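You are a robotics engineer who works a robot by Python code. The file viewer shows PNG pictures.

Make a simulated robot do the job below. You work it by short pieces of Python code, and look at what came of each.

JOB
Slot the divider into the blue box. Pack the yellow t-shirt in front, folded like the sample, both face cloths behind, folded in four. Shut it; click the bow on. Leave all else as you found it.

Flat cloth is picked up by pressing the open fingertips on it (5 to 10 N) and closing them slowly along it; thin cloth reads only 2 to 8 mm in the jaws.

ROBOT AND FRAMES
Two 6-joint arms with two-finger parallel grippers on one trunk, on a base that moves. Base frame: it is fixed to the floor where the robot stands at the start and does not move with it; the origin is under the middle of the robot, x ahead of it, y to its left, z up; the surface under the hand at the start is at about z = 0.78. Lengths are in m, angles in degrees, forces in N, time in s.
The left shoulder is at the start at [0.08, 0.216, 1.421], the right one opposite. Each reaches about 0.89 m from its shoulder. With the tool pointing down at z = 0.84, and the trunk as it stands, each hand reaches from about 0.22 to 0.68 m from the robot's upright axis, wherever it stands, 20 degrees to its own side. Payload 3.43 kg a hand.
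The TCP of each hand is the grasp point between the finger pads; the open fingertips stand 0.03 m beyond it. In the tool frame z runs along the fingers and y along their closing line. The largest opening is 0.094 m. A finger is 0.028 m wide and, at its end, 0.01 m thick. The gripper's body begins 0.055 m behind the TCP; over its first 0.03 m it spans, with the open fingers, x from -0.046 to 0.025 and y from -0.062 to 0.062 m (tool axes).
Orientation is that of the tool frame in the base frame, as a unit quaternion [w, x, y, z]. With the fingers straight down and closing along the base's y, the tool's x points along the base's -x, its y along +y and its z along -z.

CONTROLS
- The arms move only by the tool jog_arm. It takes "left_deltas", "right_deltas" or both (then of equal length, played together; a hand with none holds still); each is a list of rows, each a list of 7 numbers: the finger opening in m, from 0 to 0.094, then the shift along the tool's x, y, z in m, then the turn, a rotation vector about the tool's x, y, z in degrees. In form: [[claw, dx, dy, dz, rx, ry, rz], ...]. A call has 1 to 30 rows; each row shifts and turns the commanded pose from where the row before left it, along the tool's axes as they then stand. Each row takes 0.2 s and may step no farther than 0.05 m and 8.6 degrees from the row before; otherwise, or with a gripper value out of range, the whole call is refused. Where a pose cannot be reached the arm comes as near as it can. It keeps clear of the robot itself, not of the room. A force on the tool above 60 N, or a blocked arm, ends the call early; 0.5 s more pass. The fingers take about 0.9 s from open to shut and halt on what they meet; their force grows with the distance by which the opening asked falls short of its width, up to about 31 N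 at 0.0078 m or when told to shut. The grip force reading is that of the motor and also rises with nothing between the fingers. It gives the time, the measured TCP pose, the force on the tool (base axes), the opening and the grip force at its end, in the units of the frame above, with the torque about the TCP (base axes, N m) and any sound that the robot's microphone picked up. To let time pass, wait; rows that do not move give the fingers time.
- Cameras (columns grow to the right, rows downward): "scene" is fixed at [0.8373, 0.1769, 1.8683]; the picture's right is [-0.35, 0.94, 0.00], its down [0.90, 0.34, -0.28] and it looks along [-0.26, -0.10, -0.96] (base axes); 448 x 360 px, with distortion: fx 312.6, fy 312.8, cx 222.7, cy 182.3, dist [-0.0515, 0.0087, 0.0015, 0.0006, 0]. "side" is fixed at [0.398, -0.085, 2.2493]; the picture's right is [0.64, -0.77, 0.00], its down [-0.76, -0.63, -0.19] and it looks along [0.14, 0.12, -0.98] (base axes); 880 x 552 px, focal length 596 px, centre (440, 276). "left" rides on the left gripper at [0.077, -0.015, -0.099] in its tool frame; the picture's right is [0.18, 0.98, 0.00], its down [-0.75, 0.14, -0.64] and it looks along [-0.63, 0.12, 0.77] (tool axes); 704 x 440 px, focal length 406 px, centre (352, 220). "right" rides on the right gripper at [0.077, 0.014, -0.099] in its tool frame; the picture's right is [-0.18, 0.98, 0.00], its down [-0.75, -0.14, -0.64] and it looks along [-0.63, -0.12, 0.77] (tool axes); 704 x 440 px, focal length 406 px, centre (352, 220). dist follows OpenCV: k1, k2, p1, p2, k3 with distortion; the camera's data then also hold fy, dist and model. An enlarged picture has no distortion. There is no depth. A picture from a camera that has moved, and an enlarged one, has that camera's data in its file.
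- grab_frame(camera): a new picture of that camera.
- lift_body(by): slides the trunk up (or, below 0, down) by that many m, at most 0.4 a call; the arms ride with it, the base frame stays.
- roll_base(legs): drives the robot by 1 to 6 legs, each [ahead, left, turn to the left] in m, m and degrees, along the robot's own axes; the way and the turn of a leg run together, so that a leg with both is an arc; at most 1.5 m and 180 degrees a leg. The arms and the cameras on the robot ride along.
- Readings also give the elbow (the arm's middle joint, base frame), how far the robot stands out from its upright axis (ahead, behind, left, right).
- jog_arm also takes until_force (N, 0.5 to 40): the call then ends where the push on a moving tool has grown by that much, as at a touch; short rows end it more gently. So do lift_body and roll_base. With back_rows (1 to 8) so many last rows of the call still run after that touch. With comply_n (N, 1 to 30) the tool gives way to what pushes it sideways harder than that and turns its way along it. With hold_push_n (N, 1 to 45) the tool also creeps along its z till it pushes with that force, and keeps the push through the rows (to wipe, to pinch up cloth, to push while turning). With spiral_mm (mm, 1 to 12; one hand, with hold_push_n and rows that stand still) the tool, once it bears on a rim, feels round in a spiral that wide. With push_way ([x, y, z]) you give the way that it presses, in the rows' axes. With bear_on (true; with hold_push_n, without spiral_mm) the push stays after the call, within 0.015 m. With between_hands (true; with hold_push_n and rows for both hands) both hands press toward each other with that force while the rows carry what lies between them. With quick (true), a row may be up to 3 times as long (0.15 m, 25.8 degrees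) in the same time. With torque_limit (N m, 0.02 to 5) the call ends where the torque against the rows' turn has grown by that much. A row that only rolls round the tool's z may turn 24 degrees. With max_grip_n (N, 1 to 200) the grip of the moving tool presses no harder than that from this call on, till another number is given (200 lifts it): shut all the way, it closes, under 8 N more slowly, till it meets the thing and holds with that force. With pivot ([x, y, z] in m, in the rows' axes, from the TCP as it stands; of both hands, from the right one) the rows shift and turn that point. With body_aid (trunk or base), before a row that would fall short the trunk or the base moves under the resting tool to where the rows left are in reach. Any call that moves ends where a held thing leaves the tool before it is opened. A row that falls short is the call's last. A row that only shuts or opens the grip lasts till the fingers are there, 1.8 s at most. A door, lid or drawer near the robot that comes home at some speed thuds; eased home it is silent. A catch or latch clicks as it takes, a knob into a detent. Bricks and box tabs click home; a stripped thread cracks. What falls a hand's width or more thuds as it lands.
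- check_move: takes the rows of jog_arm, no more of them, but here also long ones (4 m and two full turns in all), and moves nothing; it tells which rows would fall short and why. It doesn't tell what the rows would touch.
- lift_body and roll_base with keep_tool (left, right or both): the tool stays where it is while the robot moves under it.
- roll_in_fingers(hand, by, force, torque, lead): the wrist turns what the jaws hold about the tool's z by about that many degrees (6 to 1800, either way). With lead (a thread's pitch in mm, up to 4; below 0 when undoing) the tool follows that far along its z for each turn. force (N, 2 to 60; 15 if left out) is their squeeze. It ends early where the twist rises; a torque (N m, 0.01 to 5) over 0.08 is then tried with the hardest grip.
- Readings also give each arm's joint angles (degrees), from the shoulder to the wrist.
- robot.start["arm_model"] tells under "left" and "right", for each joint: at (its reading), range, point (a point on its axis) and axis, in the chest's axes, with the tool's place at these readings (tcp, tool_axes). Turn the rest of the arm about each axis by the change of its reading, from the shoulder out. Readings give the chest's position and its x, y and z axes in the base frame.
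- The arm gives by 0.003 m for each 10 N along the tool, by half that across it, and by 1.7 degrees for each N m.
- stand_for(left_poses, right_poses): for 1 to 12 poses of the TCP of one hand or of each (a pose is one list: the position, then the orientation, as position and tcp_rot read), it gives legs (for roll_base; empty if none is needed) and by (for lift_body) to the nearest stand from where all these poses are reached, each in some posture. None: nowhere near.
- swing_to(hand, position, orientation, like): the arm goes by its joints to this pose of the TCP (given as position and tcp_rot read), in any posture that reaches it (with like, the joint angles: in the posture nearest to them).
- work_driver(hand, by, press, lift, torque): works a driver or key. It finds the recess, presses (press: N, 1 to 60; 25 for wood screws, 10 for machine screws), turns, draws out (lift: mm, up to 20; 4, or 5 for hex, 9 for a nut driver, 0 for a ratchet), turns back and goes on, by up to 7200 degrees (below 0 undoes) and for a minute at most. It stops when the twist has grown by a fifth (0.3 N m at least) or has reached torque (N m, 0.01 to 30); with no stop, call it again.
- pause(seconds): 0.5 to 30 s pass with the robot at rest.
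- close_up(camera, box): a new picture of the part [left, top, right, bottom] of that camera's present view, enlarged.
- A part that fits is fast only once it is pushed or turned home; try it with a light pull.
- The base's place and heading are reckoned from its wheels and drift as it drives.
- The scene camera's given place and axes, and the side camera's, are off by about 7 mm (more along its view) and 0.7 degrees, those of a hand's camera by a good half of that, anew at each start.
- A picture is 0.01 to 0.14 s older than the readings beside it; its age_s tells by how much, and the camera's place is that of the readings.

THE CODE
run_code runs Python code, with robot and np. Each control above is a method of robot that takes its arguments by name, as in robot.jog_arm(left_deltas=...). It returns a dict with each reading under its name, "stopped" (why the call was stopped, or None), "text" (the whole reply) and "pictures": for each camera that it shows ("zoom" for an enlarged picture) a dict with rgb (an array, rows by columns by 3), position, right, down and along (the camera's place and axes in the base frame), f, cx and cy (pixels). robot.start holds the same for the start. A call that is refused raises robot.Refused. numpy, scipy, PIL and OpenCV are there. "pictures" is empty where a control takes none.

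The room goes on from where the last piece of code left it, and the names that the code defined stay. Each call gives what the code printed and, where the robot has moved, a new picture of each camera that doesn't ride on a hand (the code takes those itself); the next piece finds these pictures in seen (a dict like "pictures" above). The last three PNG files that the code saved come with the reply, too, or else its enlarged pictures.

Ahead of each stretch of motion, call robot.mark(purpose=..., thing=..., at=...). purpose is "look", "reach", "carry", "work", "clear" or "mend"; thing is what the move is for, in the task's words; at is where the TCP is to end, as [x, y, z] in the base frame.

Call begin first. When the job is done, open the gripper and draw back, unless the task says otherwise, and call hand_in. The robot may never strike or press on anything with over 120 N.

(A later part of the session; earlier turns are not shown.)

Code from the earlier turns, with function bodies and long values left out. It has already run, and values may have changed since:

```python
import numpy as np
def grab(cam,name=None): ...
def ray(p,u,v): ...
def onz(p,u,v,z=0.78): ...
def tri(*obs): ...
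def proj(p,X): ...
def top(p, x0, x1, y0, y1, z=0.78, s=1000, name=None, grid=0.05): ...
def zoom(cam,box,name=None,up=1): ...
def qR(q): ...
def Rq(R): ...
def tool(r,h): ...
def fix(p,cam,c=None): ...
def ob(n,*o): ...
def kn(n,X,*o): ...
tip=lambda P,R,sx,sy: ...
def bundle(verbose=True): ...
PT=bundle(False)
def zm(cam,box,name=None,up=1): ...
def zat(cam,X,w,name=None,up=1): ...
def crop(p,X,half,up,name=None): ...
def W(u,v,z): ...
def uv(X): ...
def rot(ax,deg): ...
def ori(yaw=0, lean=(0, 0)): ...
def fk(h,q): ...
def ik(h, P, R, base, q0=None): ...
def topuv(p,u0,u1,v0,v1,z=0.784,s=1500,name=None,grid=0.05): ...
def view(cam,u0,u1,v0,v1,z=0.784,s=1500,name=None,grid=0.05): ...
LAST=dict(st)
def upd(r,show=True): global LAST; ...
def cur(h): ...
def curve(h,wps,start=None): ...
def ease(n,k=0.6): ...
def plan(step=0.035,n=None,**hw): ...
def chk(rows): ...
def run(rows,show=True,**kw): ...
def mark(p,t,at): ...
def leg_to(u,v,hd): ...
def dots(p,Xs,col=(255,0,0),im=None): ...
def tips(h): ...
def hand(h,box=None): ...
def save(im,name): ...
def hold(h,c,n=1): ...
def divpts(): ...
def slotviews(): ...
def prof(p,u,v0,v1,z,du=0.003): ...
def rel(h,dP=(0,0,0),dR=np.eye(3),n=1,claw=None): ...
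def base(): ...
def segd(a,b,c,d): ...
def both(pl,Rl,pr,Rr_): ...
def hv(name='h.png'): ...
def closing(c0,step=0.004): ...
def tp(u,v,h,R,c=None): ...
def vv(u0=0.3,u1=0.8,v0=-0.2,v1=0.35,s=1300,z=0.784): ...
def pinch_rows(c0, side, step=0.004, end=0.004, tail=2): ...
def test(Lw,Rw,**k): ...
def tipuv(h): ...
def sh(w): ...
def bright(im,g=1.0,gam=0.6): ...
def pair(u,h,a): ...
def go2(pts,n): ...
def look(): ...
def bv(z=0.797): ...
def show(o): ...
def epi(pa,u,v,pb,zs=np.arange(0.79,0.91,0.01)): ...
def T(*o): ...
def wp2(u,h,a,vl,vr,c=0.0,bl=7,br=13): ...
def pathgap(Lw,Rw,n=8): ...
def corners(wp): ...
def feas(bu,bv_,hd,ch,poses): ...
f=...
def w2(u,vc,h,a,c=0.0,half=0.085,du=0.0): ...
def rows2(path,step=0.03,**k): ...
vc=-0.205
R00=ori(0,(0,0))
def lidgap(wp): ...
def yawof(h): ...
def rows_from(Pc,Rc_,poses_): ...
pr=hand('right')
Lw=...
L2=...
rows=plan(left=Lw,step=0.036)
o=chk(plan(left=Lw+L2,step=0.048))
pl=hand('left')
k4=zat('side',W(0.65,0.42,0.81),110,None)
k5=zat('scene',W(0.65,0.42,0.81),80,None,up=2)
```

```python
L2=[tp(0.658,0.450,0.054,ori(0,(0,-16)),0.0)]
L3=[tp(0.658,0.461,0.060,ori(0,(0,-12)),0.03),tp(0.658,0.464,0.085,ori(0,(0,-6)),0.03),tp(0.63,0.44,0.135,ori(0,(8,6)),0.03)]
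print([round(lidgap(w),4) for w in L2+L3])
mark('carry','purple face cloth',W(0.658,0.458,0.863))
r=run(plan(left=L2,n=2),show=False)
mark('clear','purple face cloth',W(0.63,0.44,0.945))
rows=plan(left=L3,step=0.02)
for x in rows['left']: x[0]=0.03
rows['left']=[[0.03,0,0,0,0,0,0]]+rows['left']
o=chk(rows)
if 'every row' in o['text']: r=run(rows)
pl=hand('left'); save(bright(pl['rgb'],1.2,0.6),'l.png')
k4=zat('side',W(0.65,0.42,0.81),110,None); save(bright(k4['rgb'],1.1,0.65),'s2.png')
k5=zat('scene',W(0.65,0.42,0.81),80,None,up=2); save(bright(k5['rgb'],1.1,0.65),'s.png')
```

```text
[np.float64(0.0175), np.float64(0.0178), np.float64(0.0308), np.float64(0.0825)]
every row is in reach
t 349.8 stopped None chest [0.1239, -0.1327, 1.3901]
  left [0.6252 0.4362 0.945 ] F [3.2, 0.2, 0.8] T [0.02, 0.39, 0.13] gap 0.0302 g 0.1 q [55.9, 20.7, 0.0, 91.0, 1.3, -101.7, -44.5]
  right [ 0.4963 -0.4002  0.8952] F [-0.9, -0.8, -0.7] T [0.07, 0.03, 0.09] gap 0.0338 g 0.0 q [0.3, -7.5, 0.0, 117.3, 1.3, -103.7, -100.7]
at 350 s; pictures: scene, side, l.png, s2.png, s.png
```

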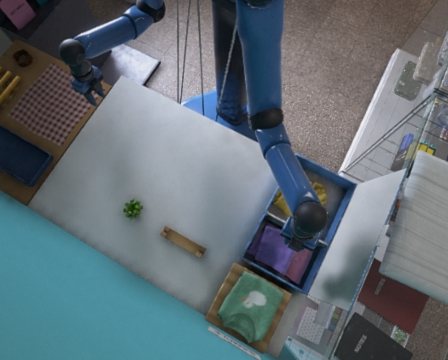

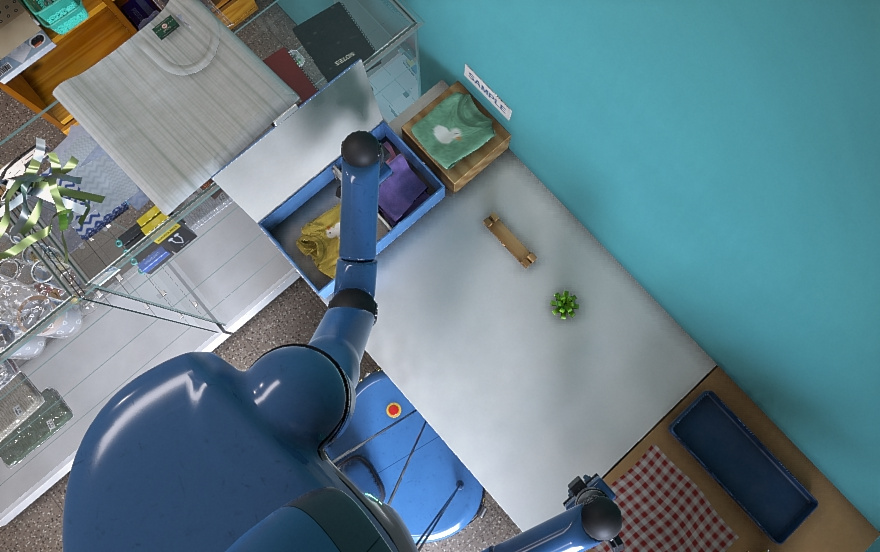

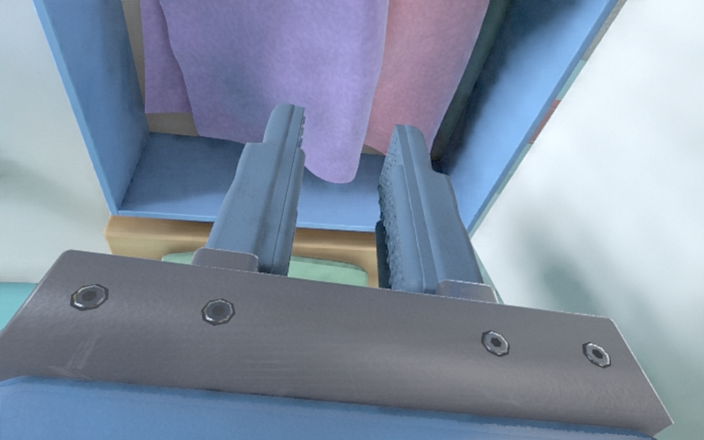

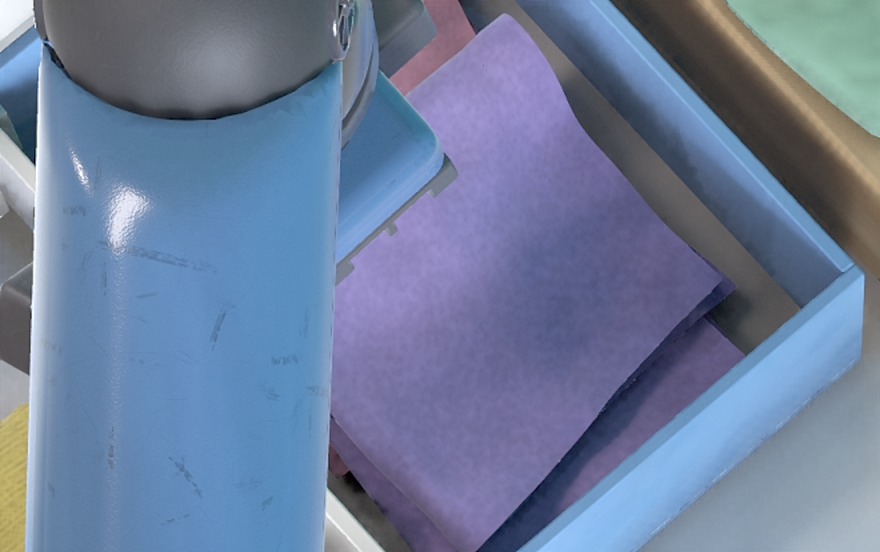

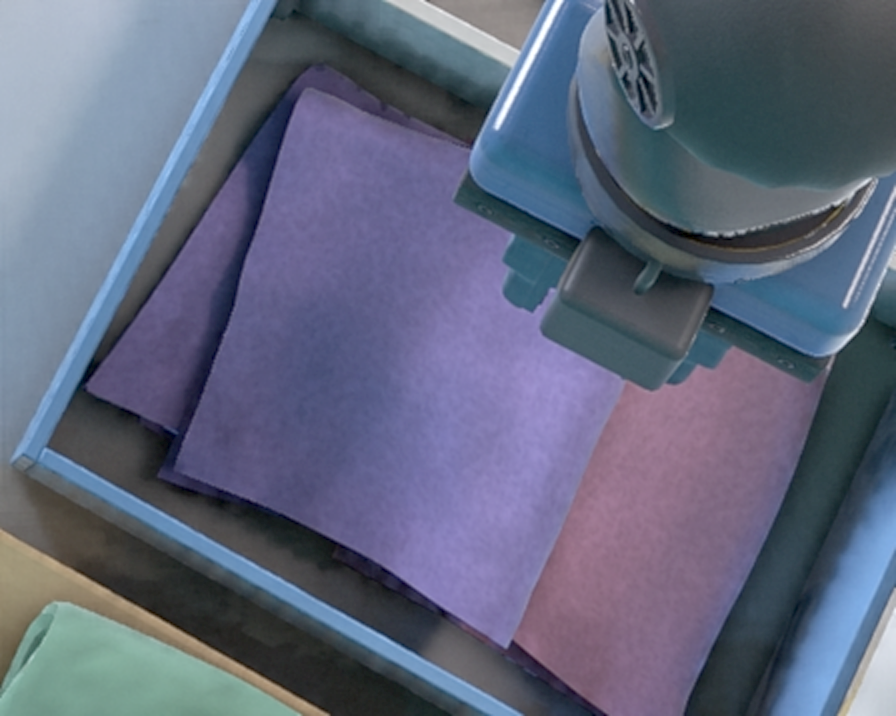

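```python
print('C1',T((k5,175,468),(k4,725,277),(pl,199,135)))
print('C2',T((k5,160,477),(k4,737,289)))
print('C3',T((k5,86,387),(pl,146,112)))
print('fold far',T((k5,511,646),(k4,507,14)))
print('near top',uv(onz(k5,305,88,0.803)).round(4),'near low',uv(onz(k5,315,66,0.793)).round(4))
topuv(k5,0.56,0.75,0.31,0.56,z=0.797,s=3200,name='t1.png',grid=0.025)
kb=zat('scene',W(0.685,0.35,0.793),34,None,up=2); save(bright(kb['rgb'],1.3,0.5),'s.png')
k2=zm('left',[100,0,400,200],None); save(bright(k2['rgb'],1.2,0.6),'l.png')
```

```text
C1 (array([0.7178, 0.3637, 0.8033]), array([0.0005, 0.0007, 0.0009]))
C2 (array([0.7209, 0.3614, 0.7893]), array([0.0003, 0.0003]))
C3 (array([0.709 , 0.3305, 0.7964]), array([0.001, 0.001]))
fold far (array([0.7177, 0.4677, 0.8287]), array([0.0014, 0.0014]))
near top [0.5972 0.3466 0.803 ] near low [0.5877 0.3467 0.793 ]
at 350 s; pictures: t1.png, s.png, l.png
```

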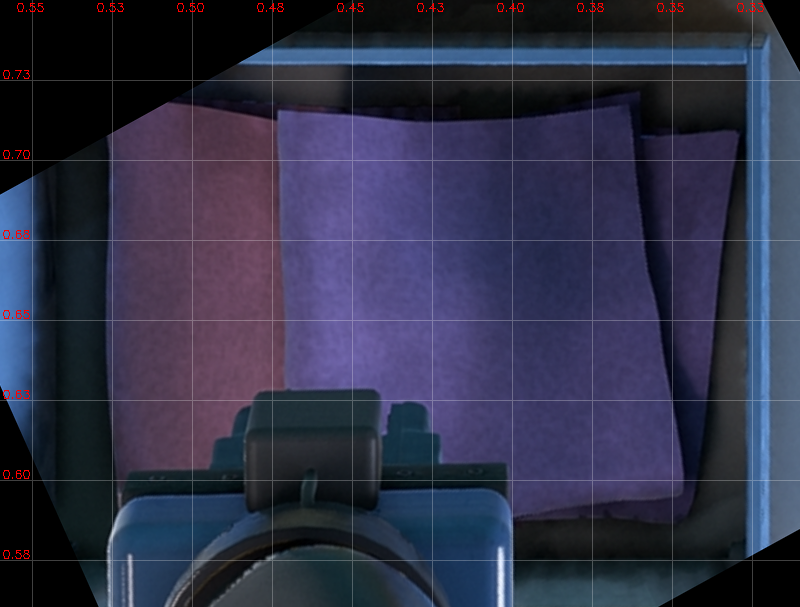

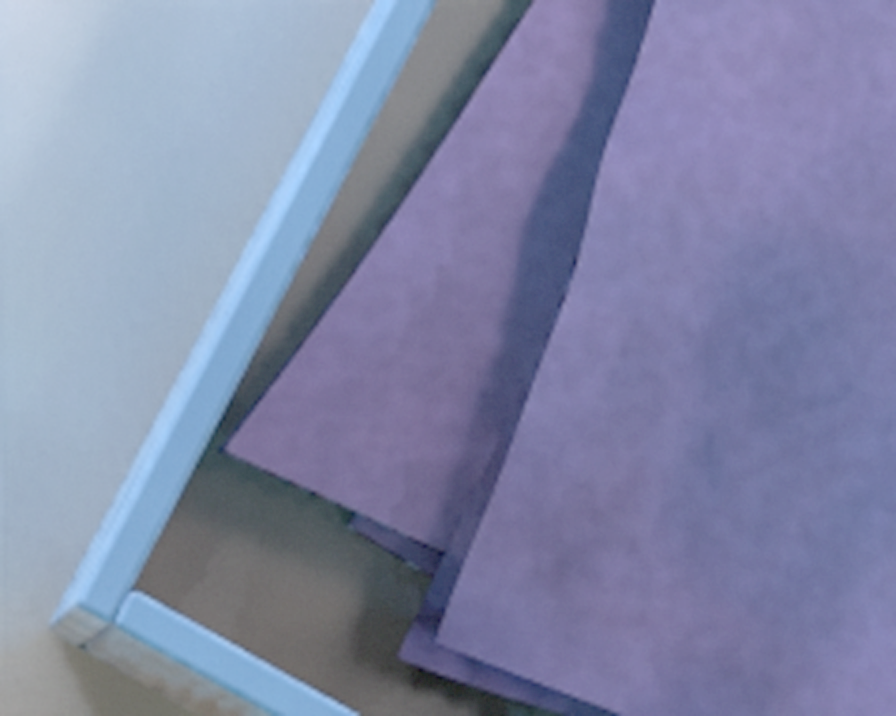

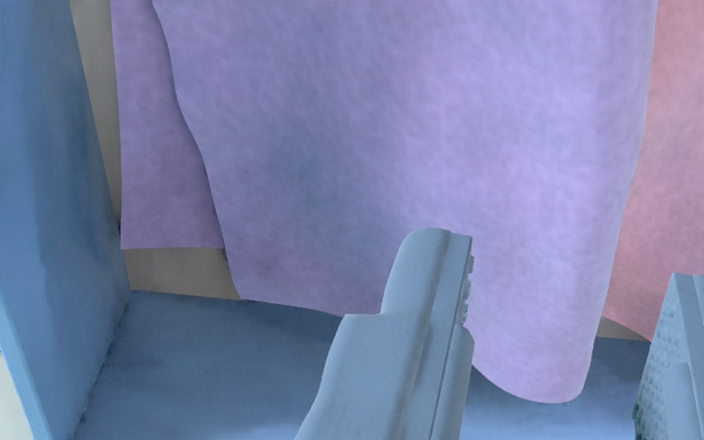

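```python
ka=zat('side',W(0.54,0.595,1.09),70,'s2.png')
kb=zat('scene',W(0.54,0.595,1.09),60,'s.png',up=2)
kc=zat('scene',W(0.54,0.32,0.85),50,'s3.png',up=2)
```

```text
at 350 s; pictures: s2.png, s.png, s3.png
```

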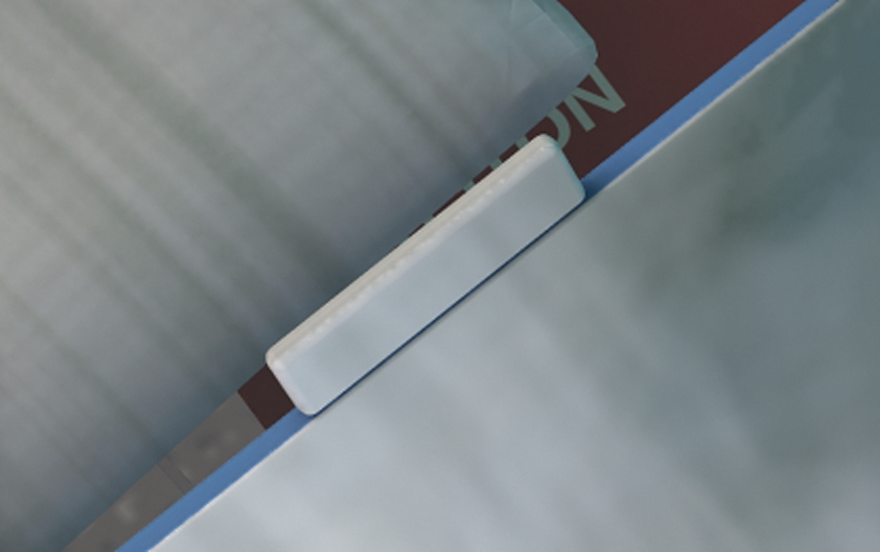

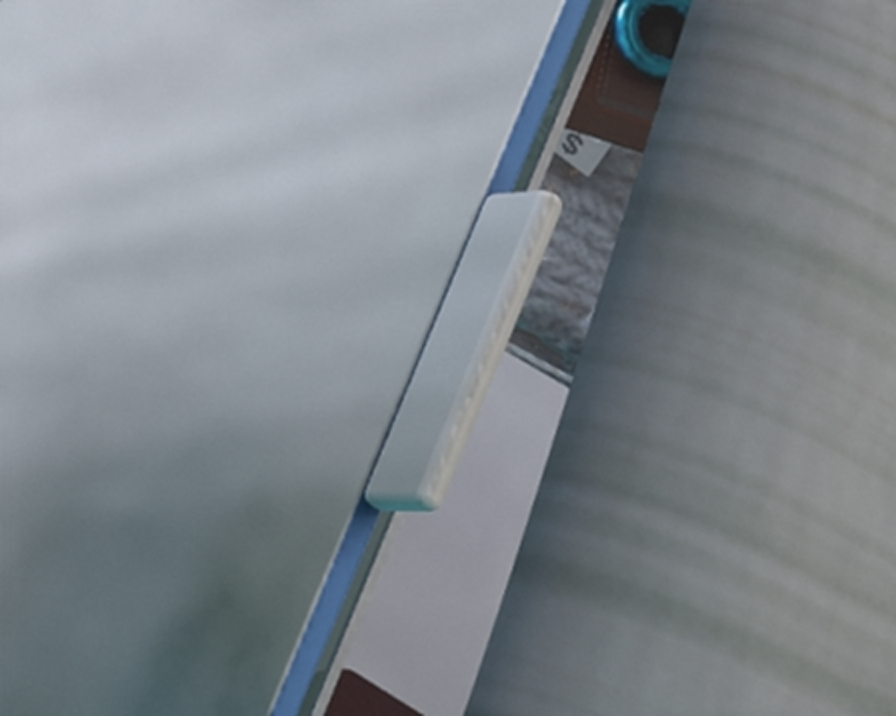

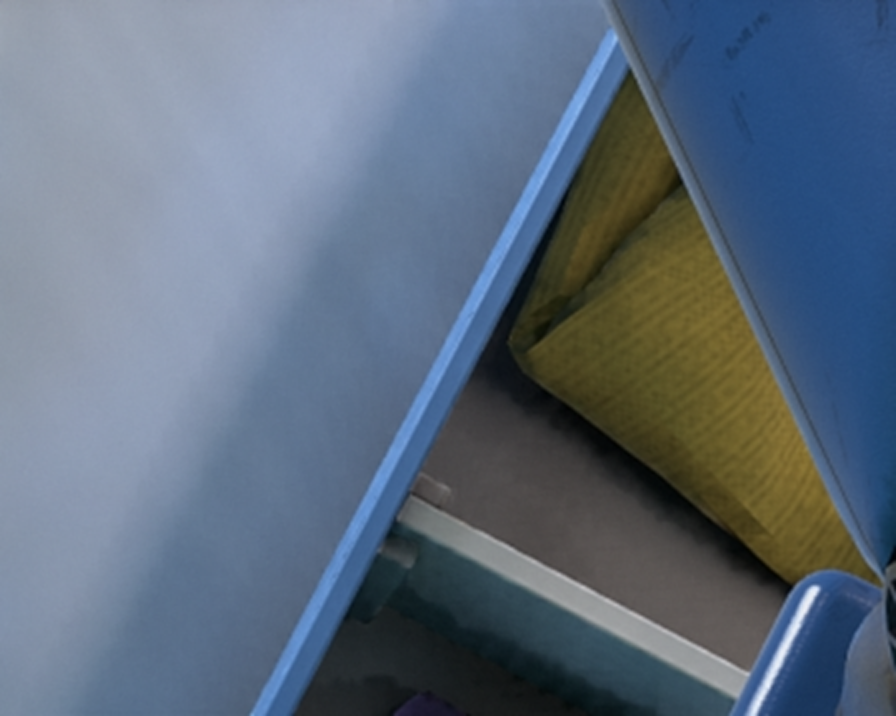

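```python
print('tab root near',T((ka,312,413),(kb,486,198)))
print('tab root far',T((ka,584,197),(kb,367,497)))
print('tab tip near',T((ka,275,367),(kb,543,194)))
print('tab tip far',T((ka,552,150),(kb,421,497)))
print([uv(PT[k_]).round(4) for k_ in ('lidn','lidf')])
kd=zm('side',[130,0,430,240],'s2.png'); ke=zm('scene',[318,120,448,330],'s.png',up=2)
```

```text
tab root near (array([0.5094, 0.594 , 1.0858]), array([0.0004, 0.0004]))
tab root far (array([0.5674, 0.5944, 1.0853]), array([0.0007, 0.0007]))
tab tip near (array([0.5088, 0.5974, 1.0985]), array([0.0004, 0.0004]))
tab tip far (array([0.5669, 0.5974, 1.0983]), array([0.0006, 0.0006]))
[array([0.3391, 0.5918, 1.0865]), array([0.7383, 0.5938, 1.0865])]
at 350 s; pictures: s2.png, s.png
```

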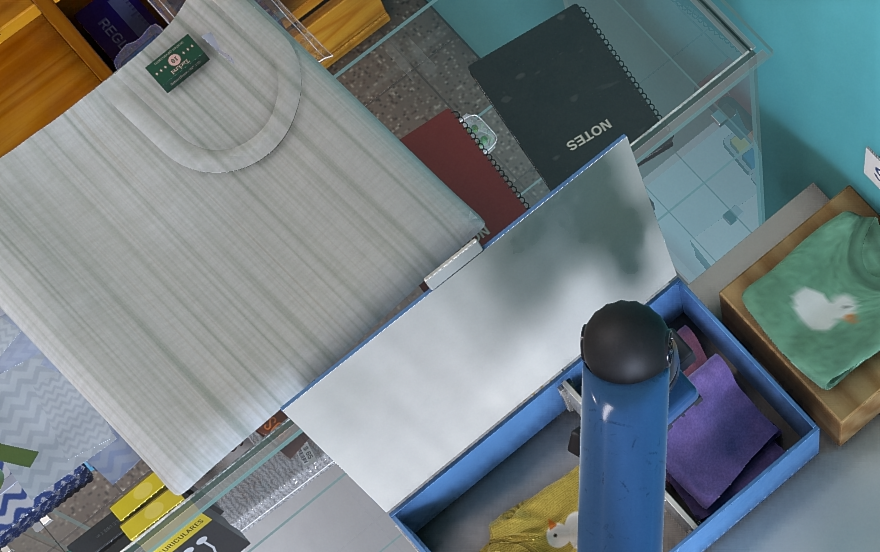

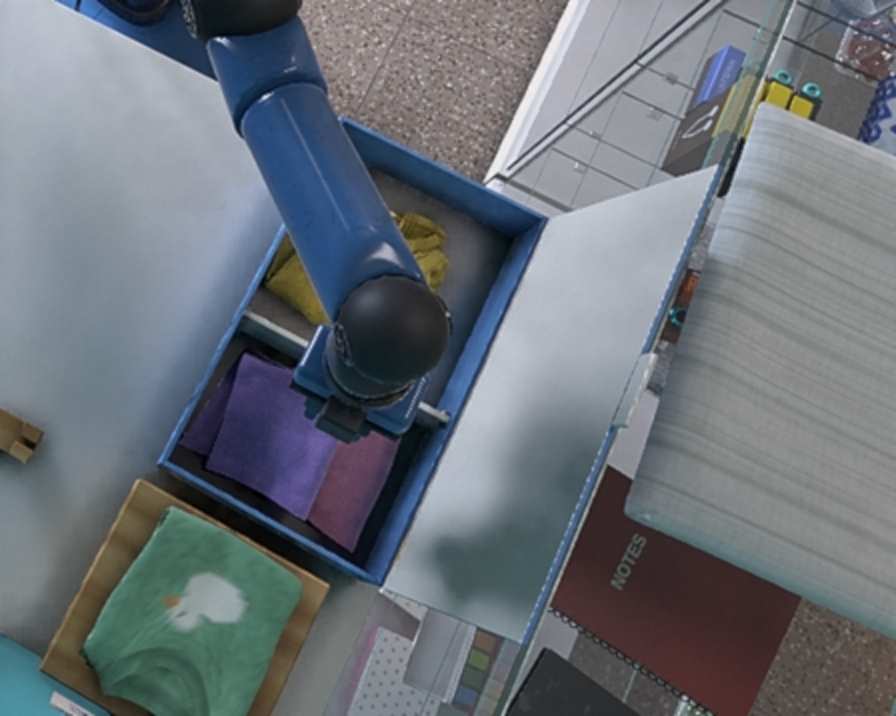

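```python
print('grey far corner',T((kd,486,232),(ke,626,512)))
print('grey near corner',T((kd,180,494),(ke,762,103)))
print('hinge near',T((kd,390,512),(ke,546,218)),'hinge far',T((kd,678,278),(ke,383,590)))
print('notes black corner',T((kd,551,192),(ke,548,648)))
kd2=zat('side',W(0.339,0.553,0.862),30,'s2.png'); ke2=zat('scene',W(0.738,0.553,0.862),22,'s.png',up=2)
```

```text
grey far corner (array([0.5969, 0.6679, 0.9766]), array([0.0032, 0.0032]))
grey near corner (array([0.2094, 0.641 , 0.9954]), array([0.0017, 0.0017]))
hinge near (array([0.3415, 0.547 , 0.8652]), array([0.0007, 0.0007])) hinge far (array([0.7396, 0.5543, 0.8474]), array([0.0002, 0.0002]))
notes black corner (array([0.7071, 0.7223, 0.832 ]), array([0.0096, 0.0096]))
at 350 s; pictures: s2.png, s.png
```

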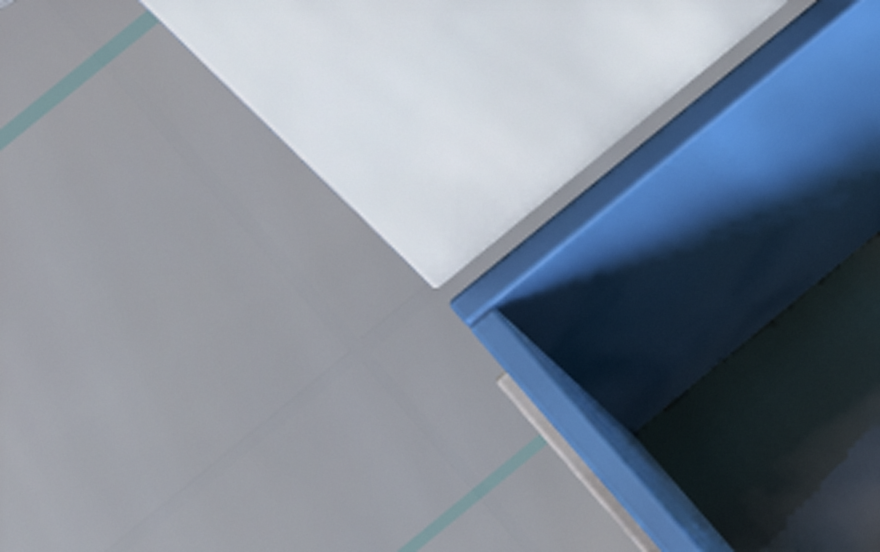

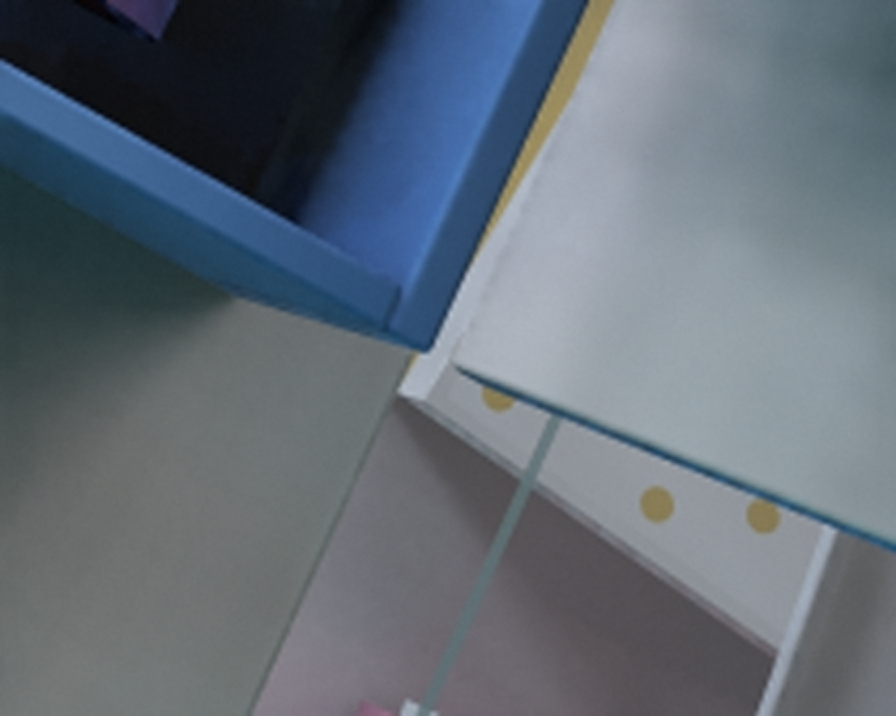

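```python
HV,HZ=0.5497,0.8615
def lidwp(th,b_,d_,c_,yq=None,back=0.0):
    t_=np.radians(th); bb=np.radians(b_)
    e_=np.array([-np.cos(t_),np.sin(t_)]); n__=np.array([np.sin(t_),np.cos(t_)])
    Q=np.array([HV,HZ])+0.2418*e_+0.002*n__
    z_=np.array([np.sin(bb),-np.cos(bb)]); y_=np.array([np.cos(bb),np.sin(bb)])
    dl=np.radians(b_-(90-th))
    if yq is None: yq=d_*np.tan(dl)/2
    F=Q+(d_-back)*z_-yq*y_
    return tp(0.538,F[0],F[1]-0.78,ori(0,(0,b_)),c_),Q,F,y_,z_
print(lidwp(100.9,35,0.012,0.026)[1:3])
Rt=ori(0,(0,35)); print(np.round([uv(Rt[:,i]) for i in range(3)],3))
arc=[(100.9,35,0.012),(92,37,0.012),(80,41,0.012),(65,46,0.012),(50,51,0.012),(35,56,0.012),(22,60,0.011),(12,63,0.010),(6,65,0.009),(1,65,0.008)]
for th,b_,d_ in arc[-3:]+[(-3,65,0.008)]:
    w_,Q,F,y_,z_=lidwp(th,b_,d_,0.026); print(th,'Q',Q.round(4),'lower tip',(F-0.013*y_).round(4),'upper tip',(F+0.013*y_).round(4))
pre=[tp(0.57,0.485,0.27,ori(0,(4,25)),0.034),lidwp(100.9,35,0.012,0.036,back=0.045)[0]]
o=chk(plan(left=pre+[lidwp(*a_,0.026)[0] for a_ in arc[::2]]+[lidwp(-2,65,0.008,0.026)[0]],step=0.049))
```

```text
(array([0.5974, 1.0986]), array([0.5992, 1.0852]))
[[-1.     0.     0.   ]
 [ 0.     0.819  0.574]
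 [ 0.     0.574 -0.819]]
12 Q [0.3136 0.9137] lower tip [0.3172 0.8988] upper tip [0.329 0.922]
6 Q [0.3094 0.8888] lower tip [0.3128 0.8746] upper tip [0.3237 0.8981]
1 Q [0.308  0.8677] lower tip [0.3105 0.8542] upper tip [0.3215 0.8777]
-3 Q [0.3081 0.8508] lower tip [0.3108 0.8376] upper tip [0.3218 0.8612]
every row is in reach
at 350 s; pictures: scene, side
```

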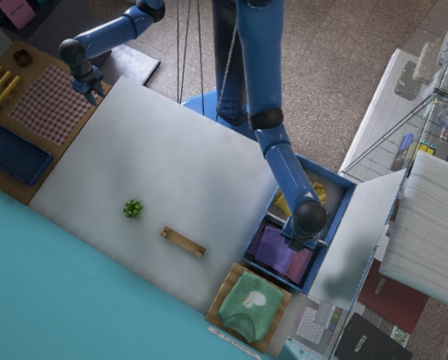

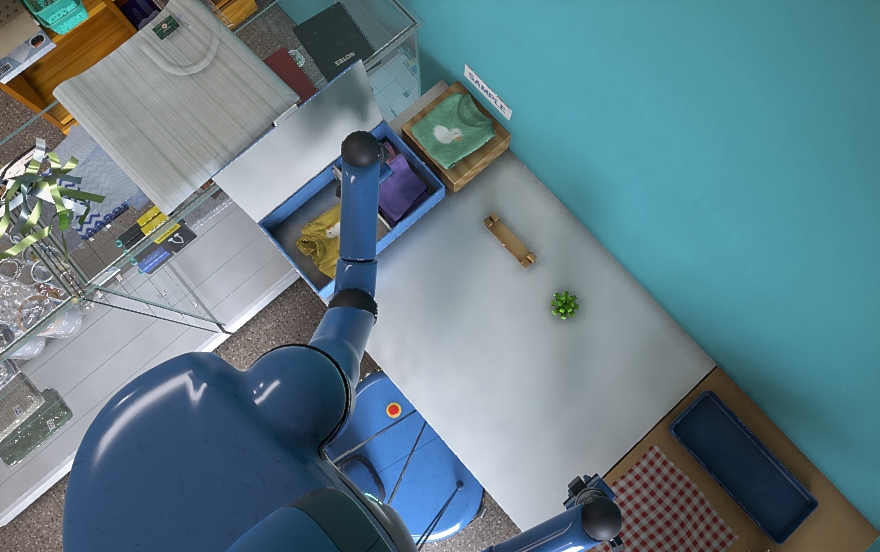

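```python
mark('reach','lid of the blue box',W(0.538,0.582,1.11))
rows=plan(left=pre,step=0.04)
r=run(rows)
pl=hand('left')
tab=[W(0.509,0.5974,1.0985),W(0.567,0.5974,1.0985),W(0.509,0.594,1.0856),W(0.567,0.594,1.0856)]
print([np.round(proj(pl,x),1) for x in tab])
k2=zm('left',[220,0,520,200],'l.png')
print([np.round(proj(k2,x),1) for x in tab])
```

```text
t 351.8 stopped None chest [0.124, -0.1328, 1.3901]
  left [0.5377 0.5561 1.147 ] F [0.7, 0.3, 0.1] T [-0.09, -0.03, -0.02] gap 0.0353 g 0.1 q [63.4, 30.6, 0.0, 109.0, -21.7, -109.3, -65.0]
  right [ 0.4963 -0.4003  0.8951] F [-0.8, -0.9, -0.7] T [0.08, 0.06, 0.08] gap 0.0338 g 0.0 q [0.3, -7.5, 0.0, 117.3, 1.3, -103.7, -100.7]
[array([372.7,  43.7]), array([345.7, 169.2]), array([346.8,  31.8]), array([325.4, 156.2])]
[array([354.5,  95.6]), array([295.7, 372.6]), array([297.5,  69.5]), array([250.8, 343.9])]
at 352 s; pictures: scene, side, l.png
```

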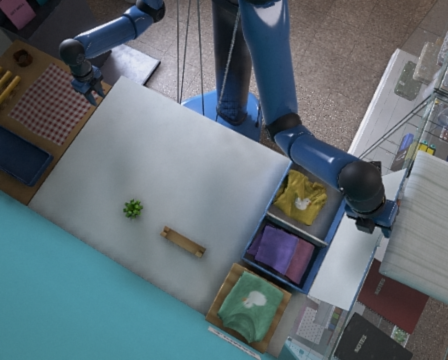

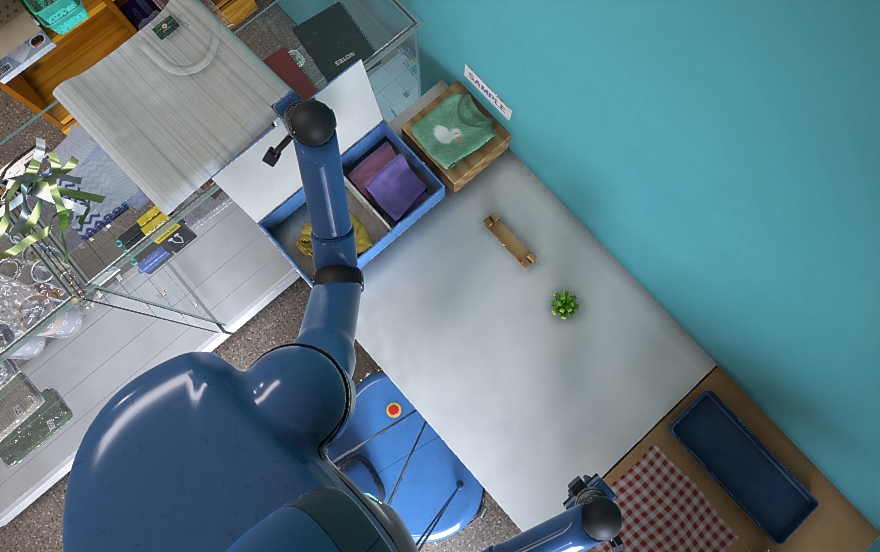

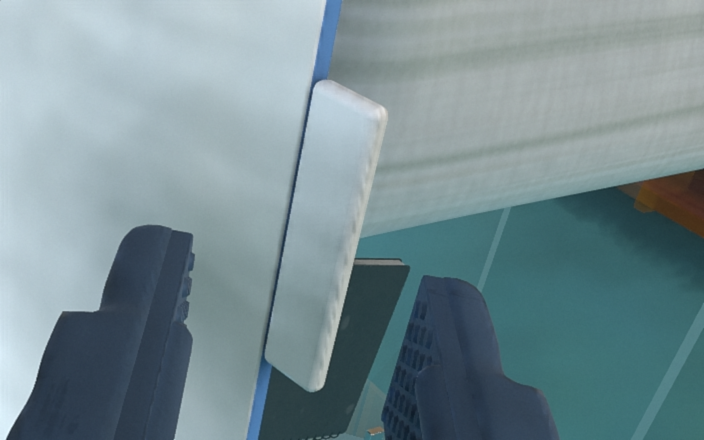

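```python
from scipy.optimize import least_squares
obs=np.array([[376,112],[312,390],[313,85],[266,358]],float)
sol=least_squares(lambda x_:(np.array([proj(k2,X_+W(x_[0],x_[1],0)-W(0,0,0)) for X_ in tab])-obs).ravel(),[0,0]); print(sol.x,np.round(sol.fun,1))
DU,DV=sol.x
HV=0.5497+DV*0.8
mark('work','lid of the blue box',W(0.538,0.285,0.882))
rows=plan(left=[lidwp(100.9,35,0.012,0.030)[0]],n=4)
for x in rows['left']: x[0]=0.030
r=run(rows,show=False)
k2=zm('left',[220,40,520,240],'l.png')
```

```text
[0.0035 0.0049] [-4.5  3.3 -1.1 -8.1  2.6  4.4  0.7 -4.4]
at 353 s; pictures: scene, side, l.png
```

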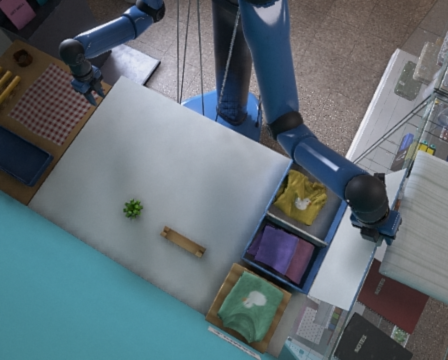

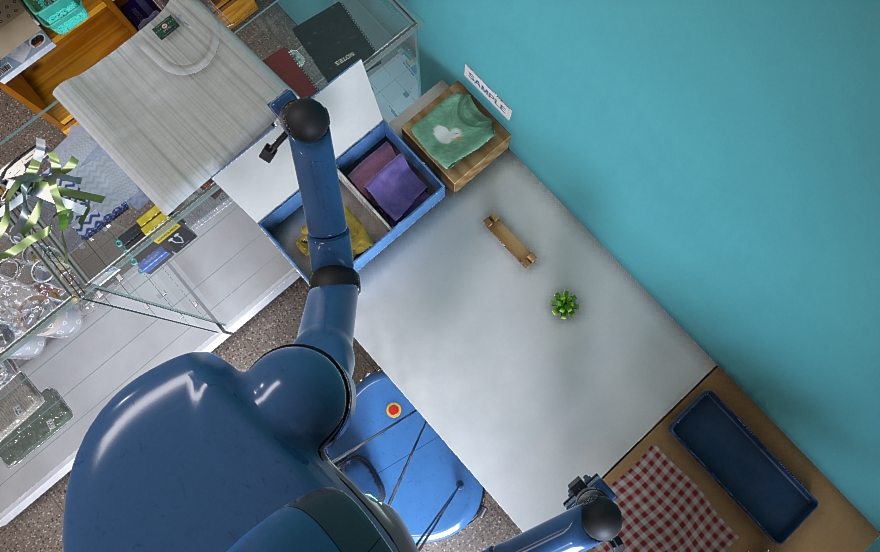

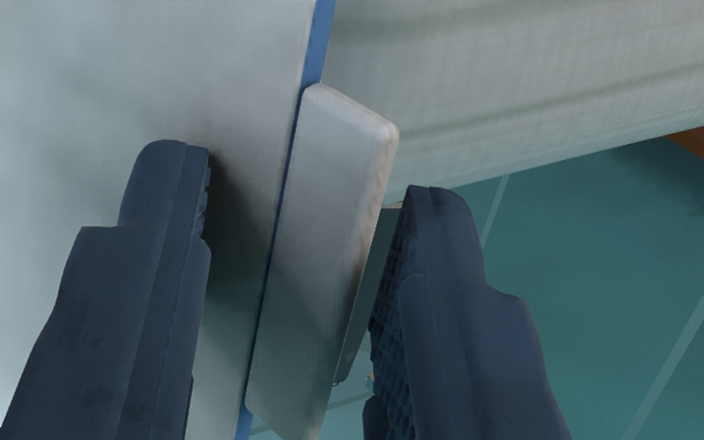

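```python
wps=[]
for th,b_,d_ in arc[1:-1]:
    HV=0.5505+0.0031*th/100
    wps.append(lidwp(th,b_,d_,0.026)[0])
HV=0.5505
rows=plan(left=wps,step=0.028)
print(len(rows['left']))
o=chk(rows)
if 'every row' in o['text']: r=run(rows); print([l for l in r['text'].split('\n') if 'sound' in l.lower() or 'heard' in l.lower()])
pl=hand('left'); save(pl['rgb'],'l.png')
k4=zat('side',W(0.54,0.435,0.88),260,'s2.png')
```

```text
15
every row is in reach
t 356.4 stopped None chest [0.1242, -0.1326, 1.3901]
  left [0.5354 0.2933 0.8978] F [0.3, 2.2, -1.2] T [-0.08, 0.08, 0.09] gap 0.0263 g 1.1 q [16.4, -12.5, 0.0, 101.2, -65.0, -84.8, -1.5]
  right [ 0.4964 -0.4001  0.8952] F [-0.6, -1.3, -0.5] T [0.15, 0.1, 0.14] gap 0.0338 g 0.0 q [0.3, -7.5, 0.0, 117.3, 1.3, -103.7, -100.7]
[]
at 356 s; pictures: scene, side, l.png, s2.png
```

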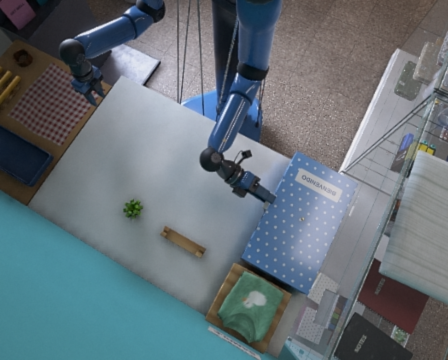

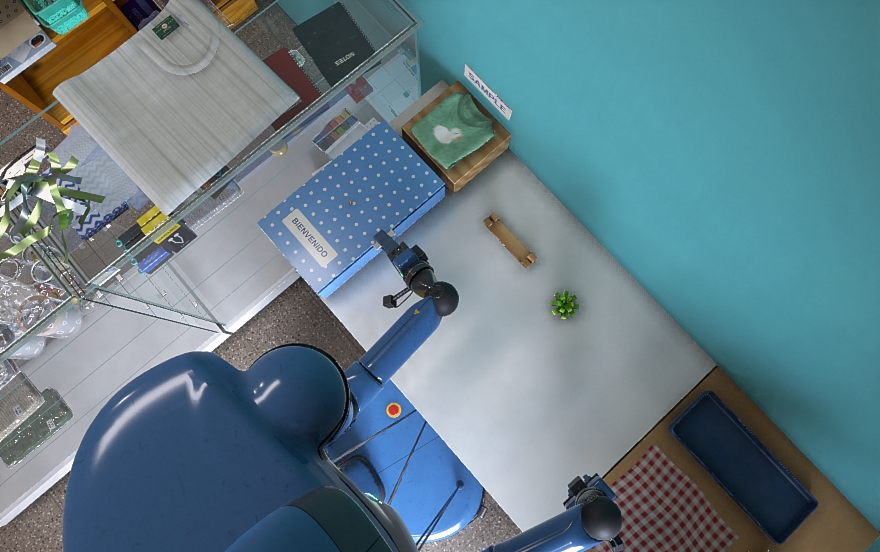

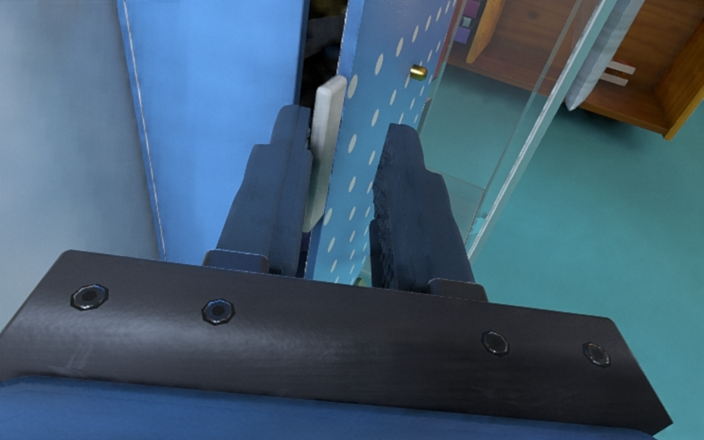

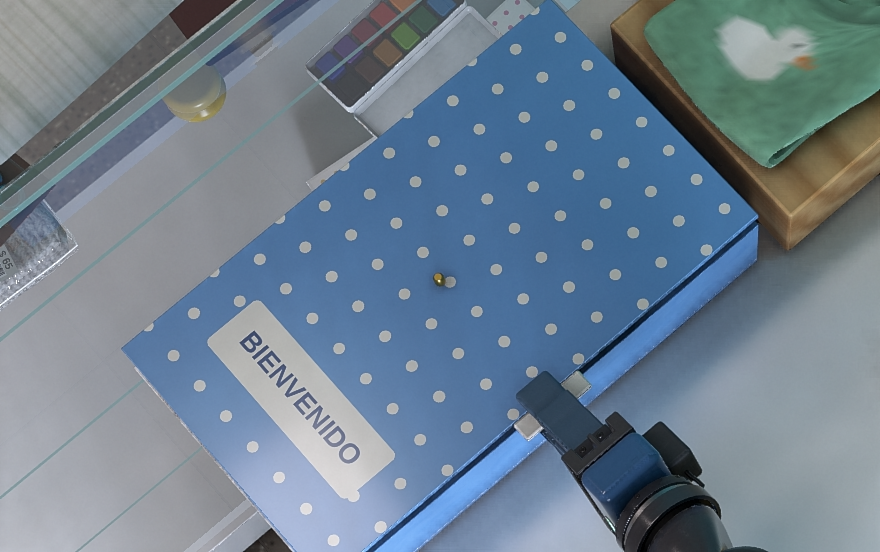

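```python
t0=tipuv('left'); print(t0)
mark('work','lid of the blue box',W(0.538,0.293,0.866))
rows=plan(left=[tp(0.538,t0[1]-0.001,t0[2]-0.78-0.040,ori(0,(0,65)),0.026)],n=6)
r=run(rows,until_force=8)
print(r['text'][:300]); print([k_ for k_ in r if k_ not in LAST or 'sound' in k_])
print([uv(x).round(4) for x in tips('left')])
k2=zm('left',[200,0,520,280],'l.png')
k4=zat('side',W(0.54,0.435,0.865),280,'s2.png')
```

```text
[0.5353 0.3205 0.8851]
t 358.6 stopped stopped in row 6 (left hand): the force on the tool changed by as much as was asked; the commanded pose now lies on the row's line, as far along as the tool got chest [0.1238, -0.133, 1.39]
  left [0.5377 0.2929 0.8685] F [-1.3, 5.2, -0.5] T [0.28, -0.18, -0.23] gap 0.0266 g 1.4 q [16.1, -11.2, 0.0, 94.4, -66.2, -82.7, 4.1]
  right [ 0.4961 -0.4004  0.895 ] F [-1.1, -1.0, -0.1] T [0.12, 0.03, 0.14] gap 0.0338 g 0.1 q [0.3, -7.5, 0.0, 117.3, 1.3, -103.7, -100.7]
  !! heard: thud
time: 358.6
left_position: [0.5751, 0.2115, 0.8685]
left_tcp_rot: [0.039, 0.063, 0.838, 0.54]
left_contact_force: [-1.3, 5.2, -0.5]
left_torque: [0.28, -0.18, -0.23]
left_finger_gap: 0.0266
left_gripper_force: 1.4
left_joint angles: [16.1, -11.2, 0.0, 94.4, -66.2, -82.7, 4.1]
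left_elbow: [0.237, 0.0
[]
[array([0.5242, 0.3257, 0.8682]), array([0.5241, 0.3147, 0.844 ]), array([0.5512, 0.3257, 0.8682]), array([0.5511, 0.3147, 0.844 ])]
at 359 s; pictures: scene, side, l.png, s2.png
```

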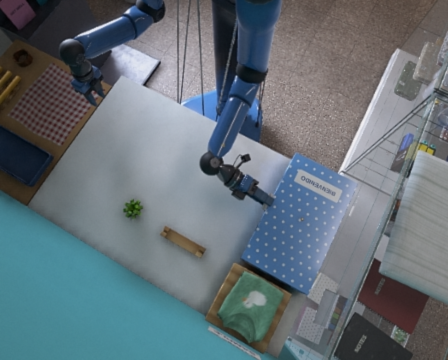

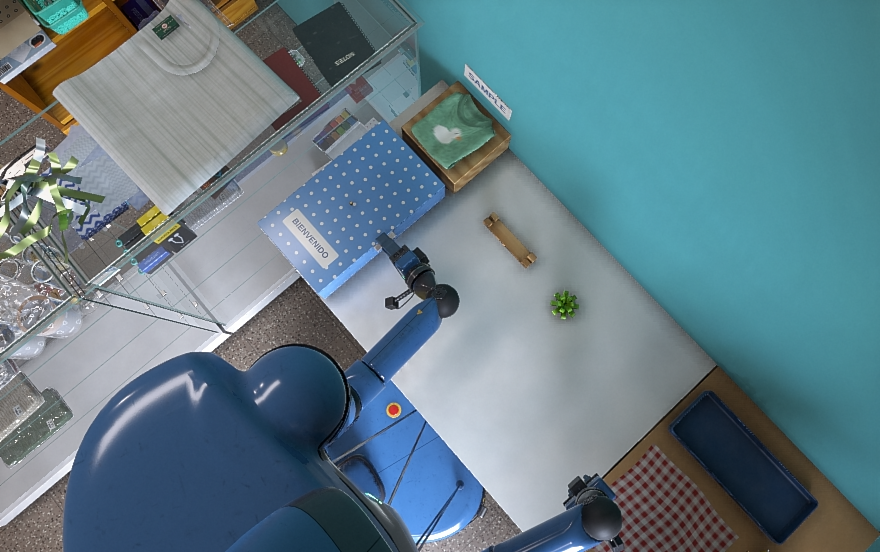

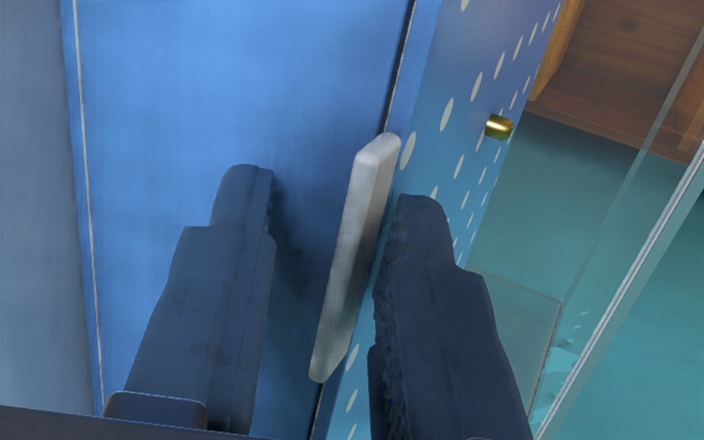

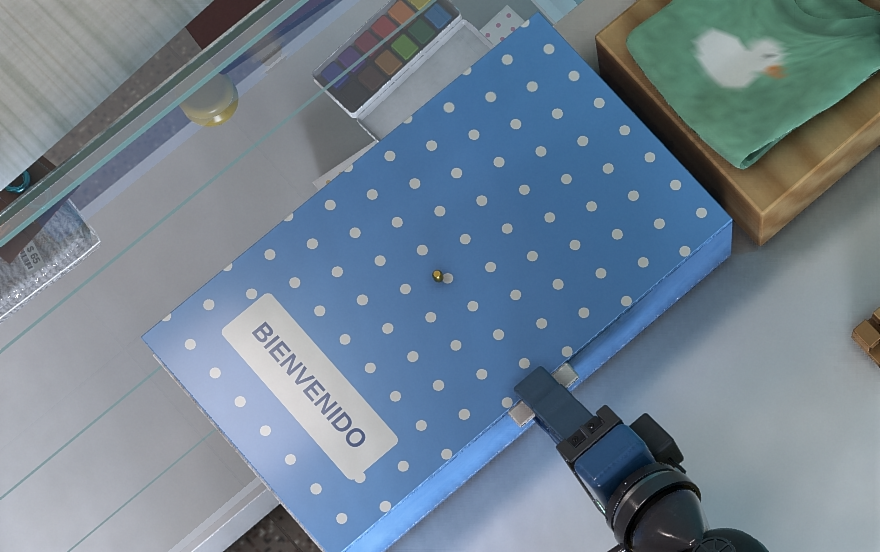

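```python
ks1=zm('left',[390,50,460,110],'l.png')
ks2=zat('side',W(0.54,0.435,0.87),25,'s2.png')
ks3=zat('scene',W(0.54,0.435,0.87),16,'s.png',up=2)
```

```text
at 359 s; pictures: l.png, s2.png, s.png
```

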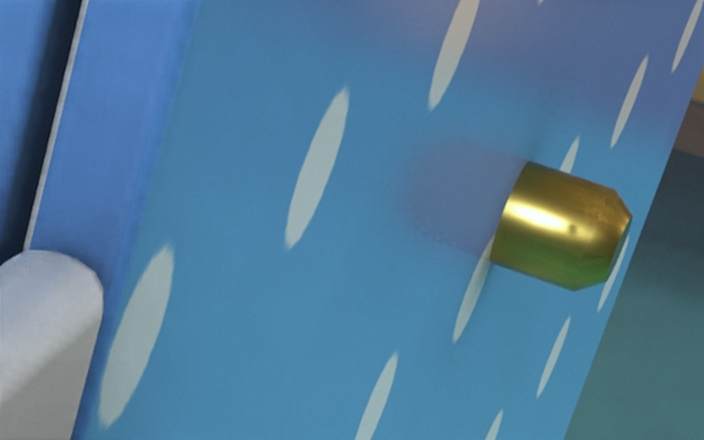

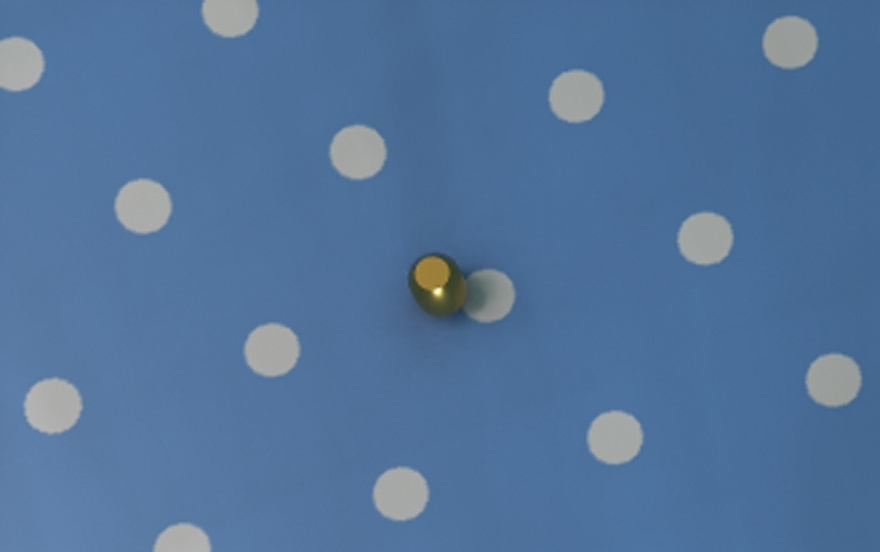

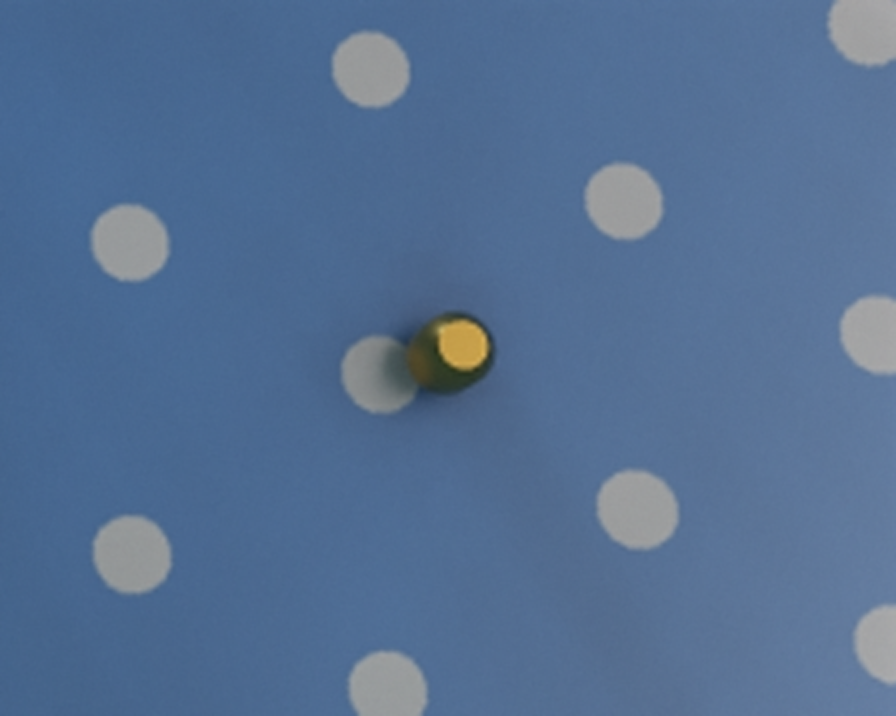

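```python
kb2=zat('side',W(0.772,-0.09,0.80),60,'b2.png')
kb3=zat('scene',W(0.772,-0.09,0.80),36,'b3.png',up=2)
pr=hand('right'); print(proj(pr,W(0.772,-0.09,0.80)))
kb4=zat('right',W(0.772,-0.09,0.80),90,'b4.png')
```

```text
[174.9831 391.2279]
at 359 s; pictures: b2.png, b3.png, b4.png
```

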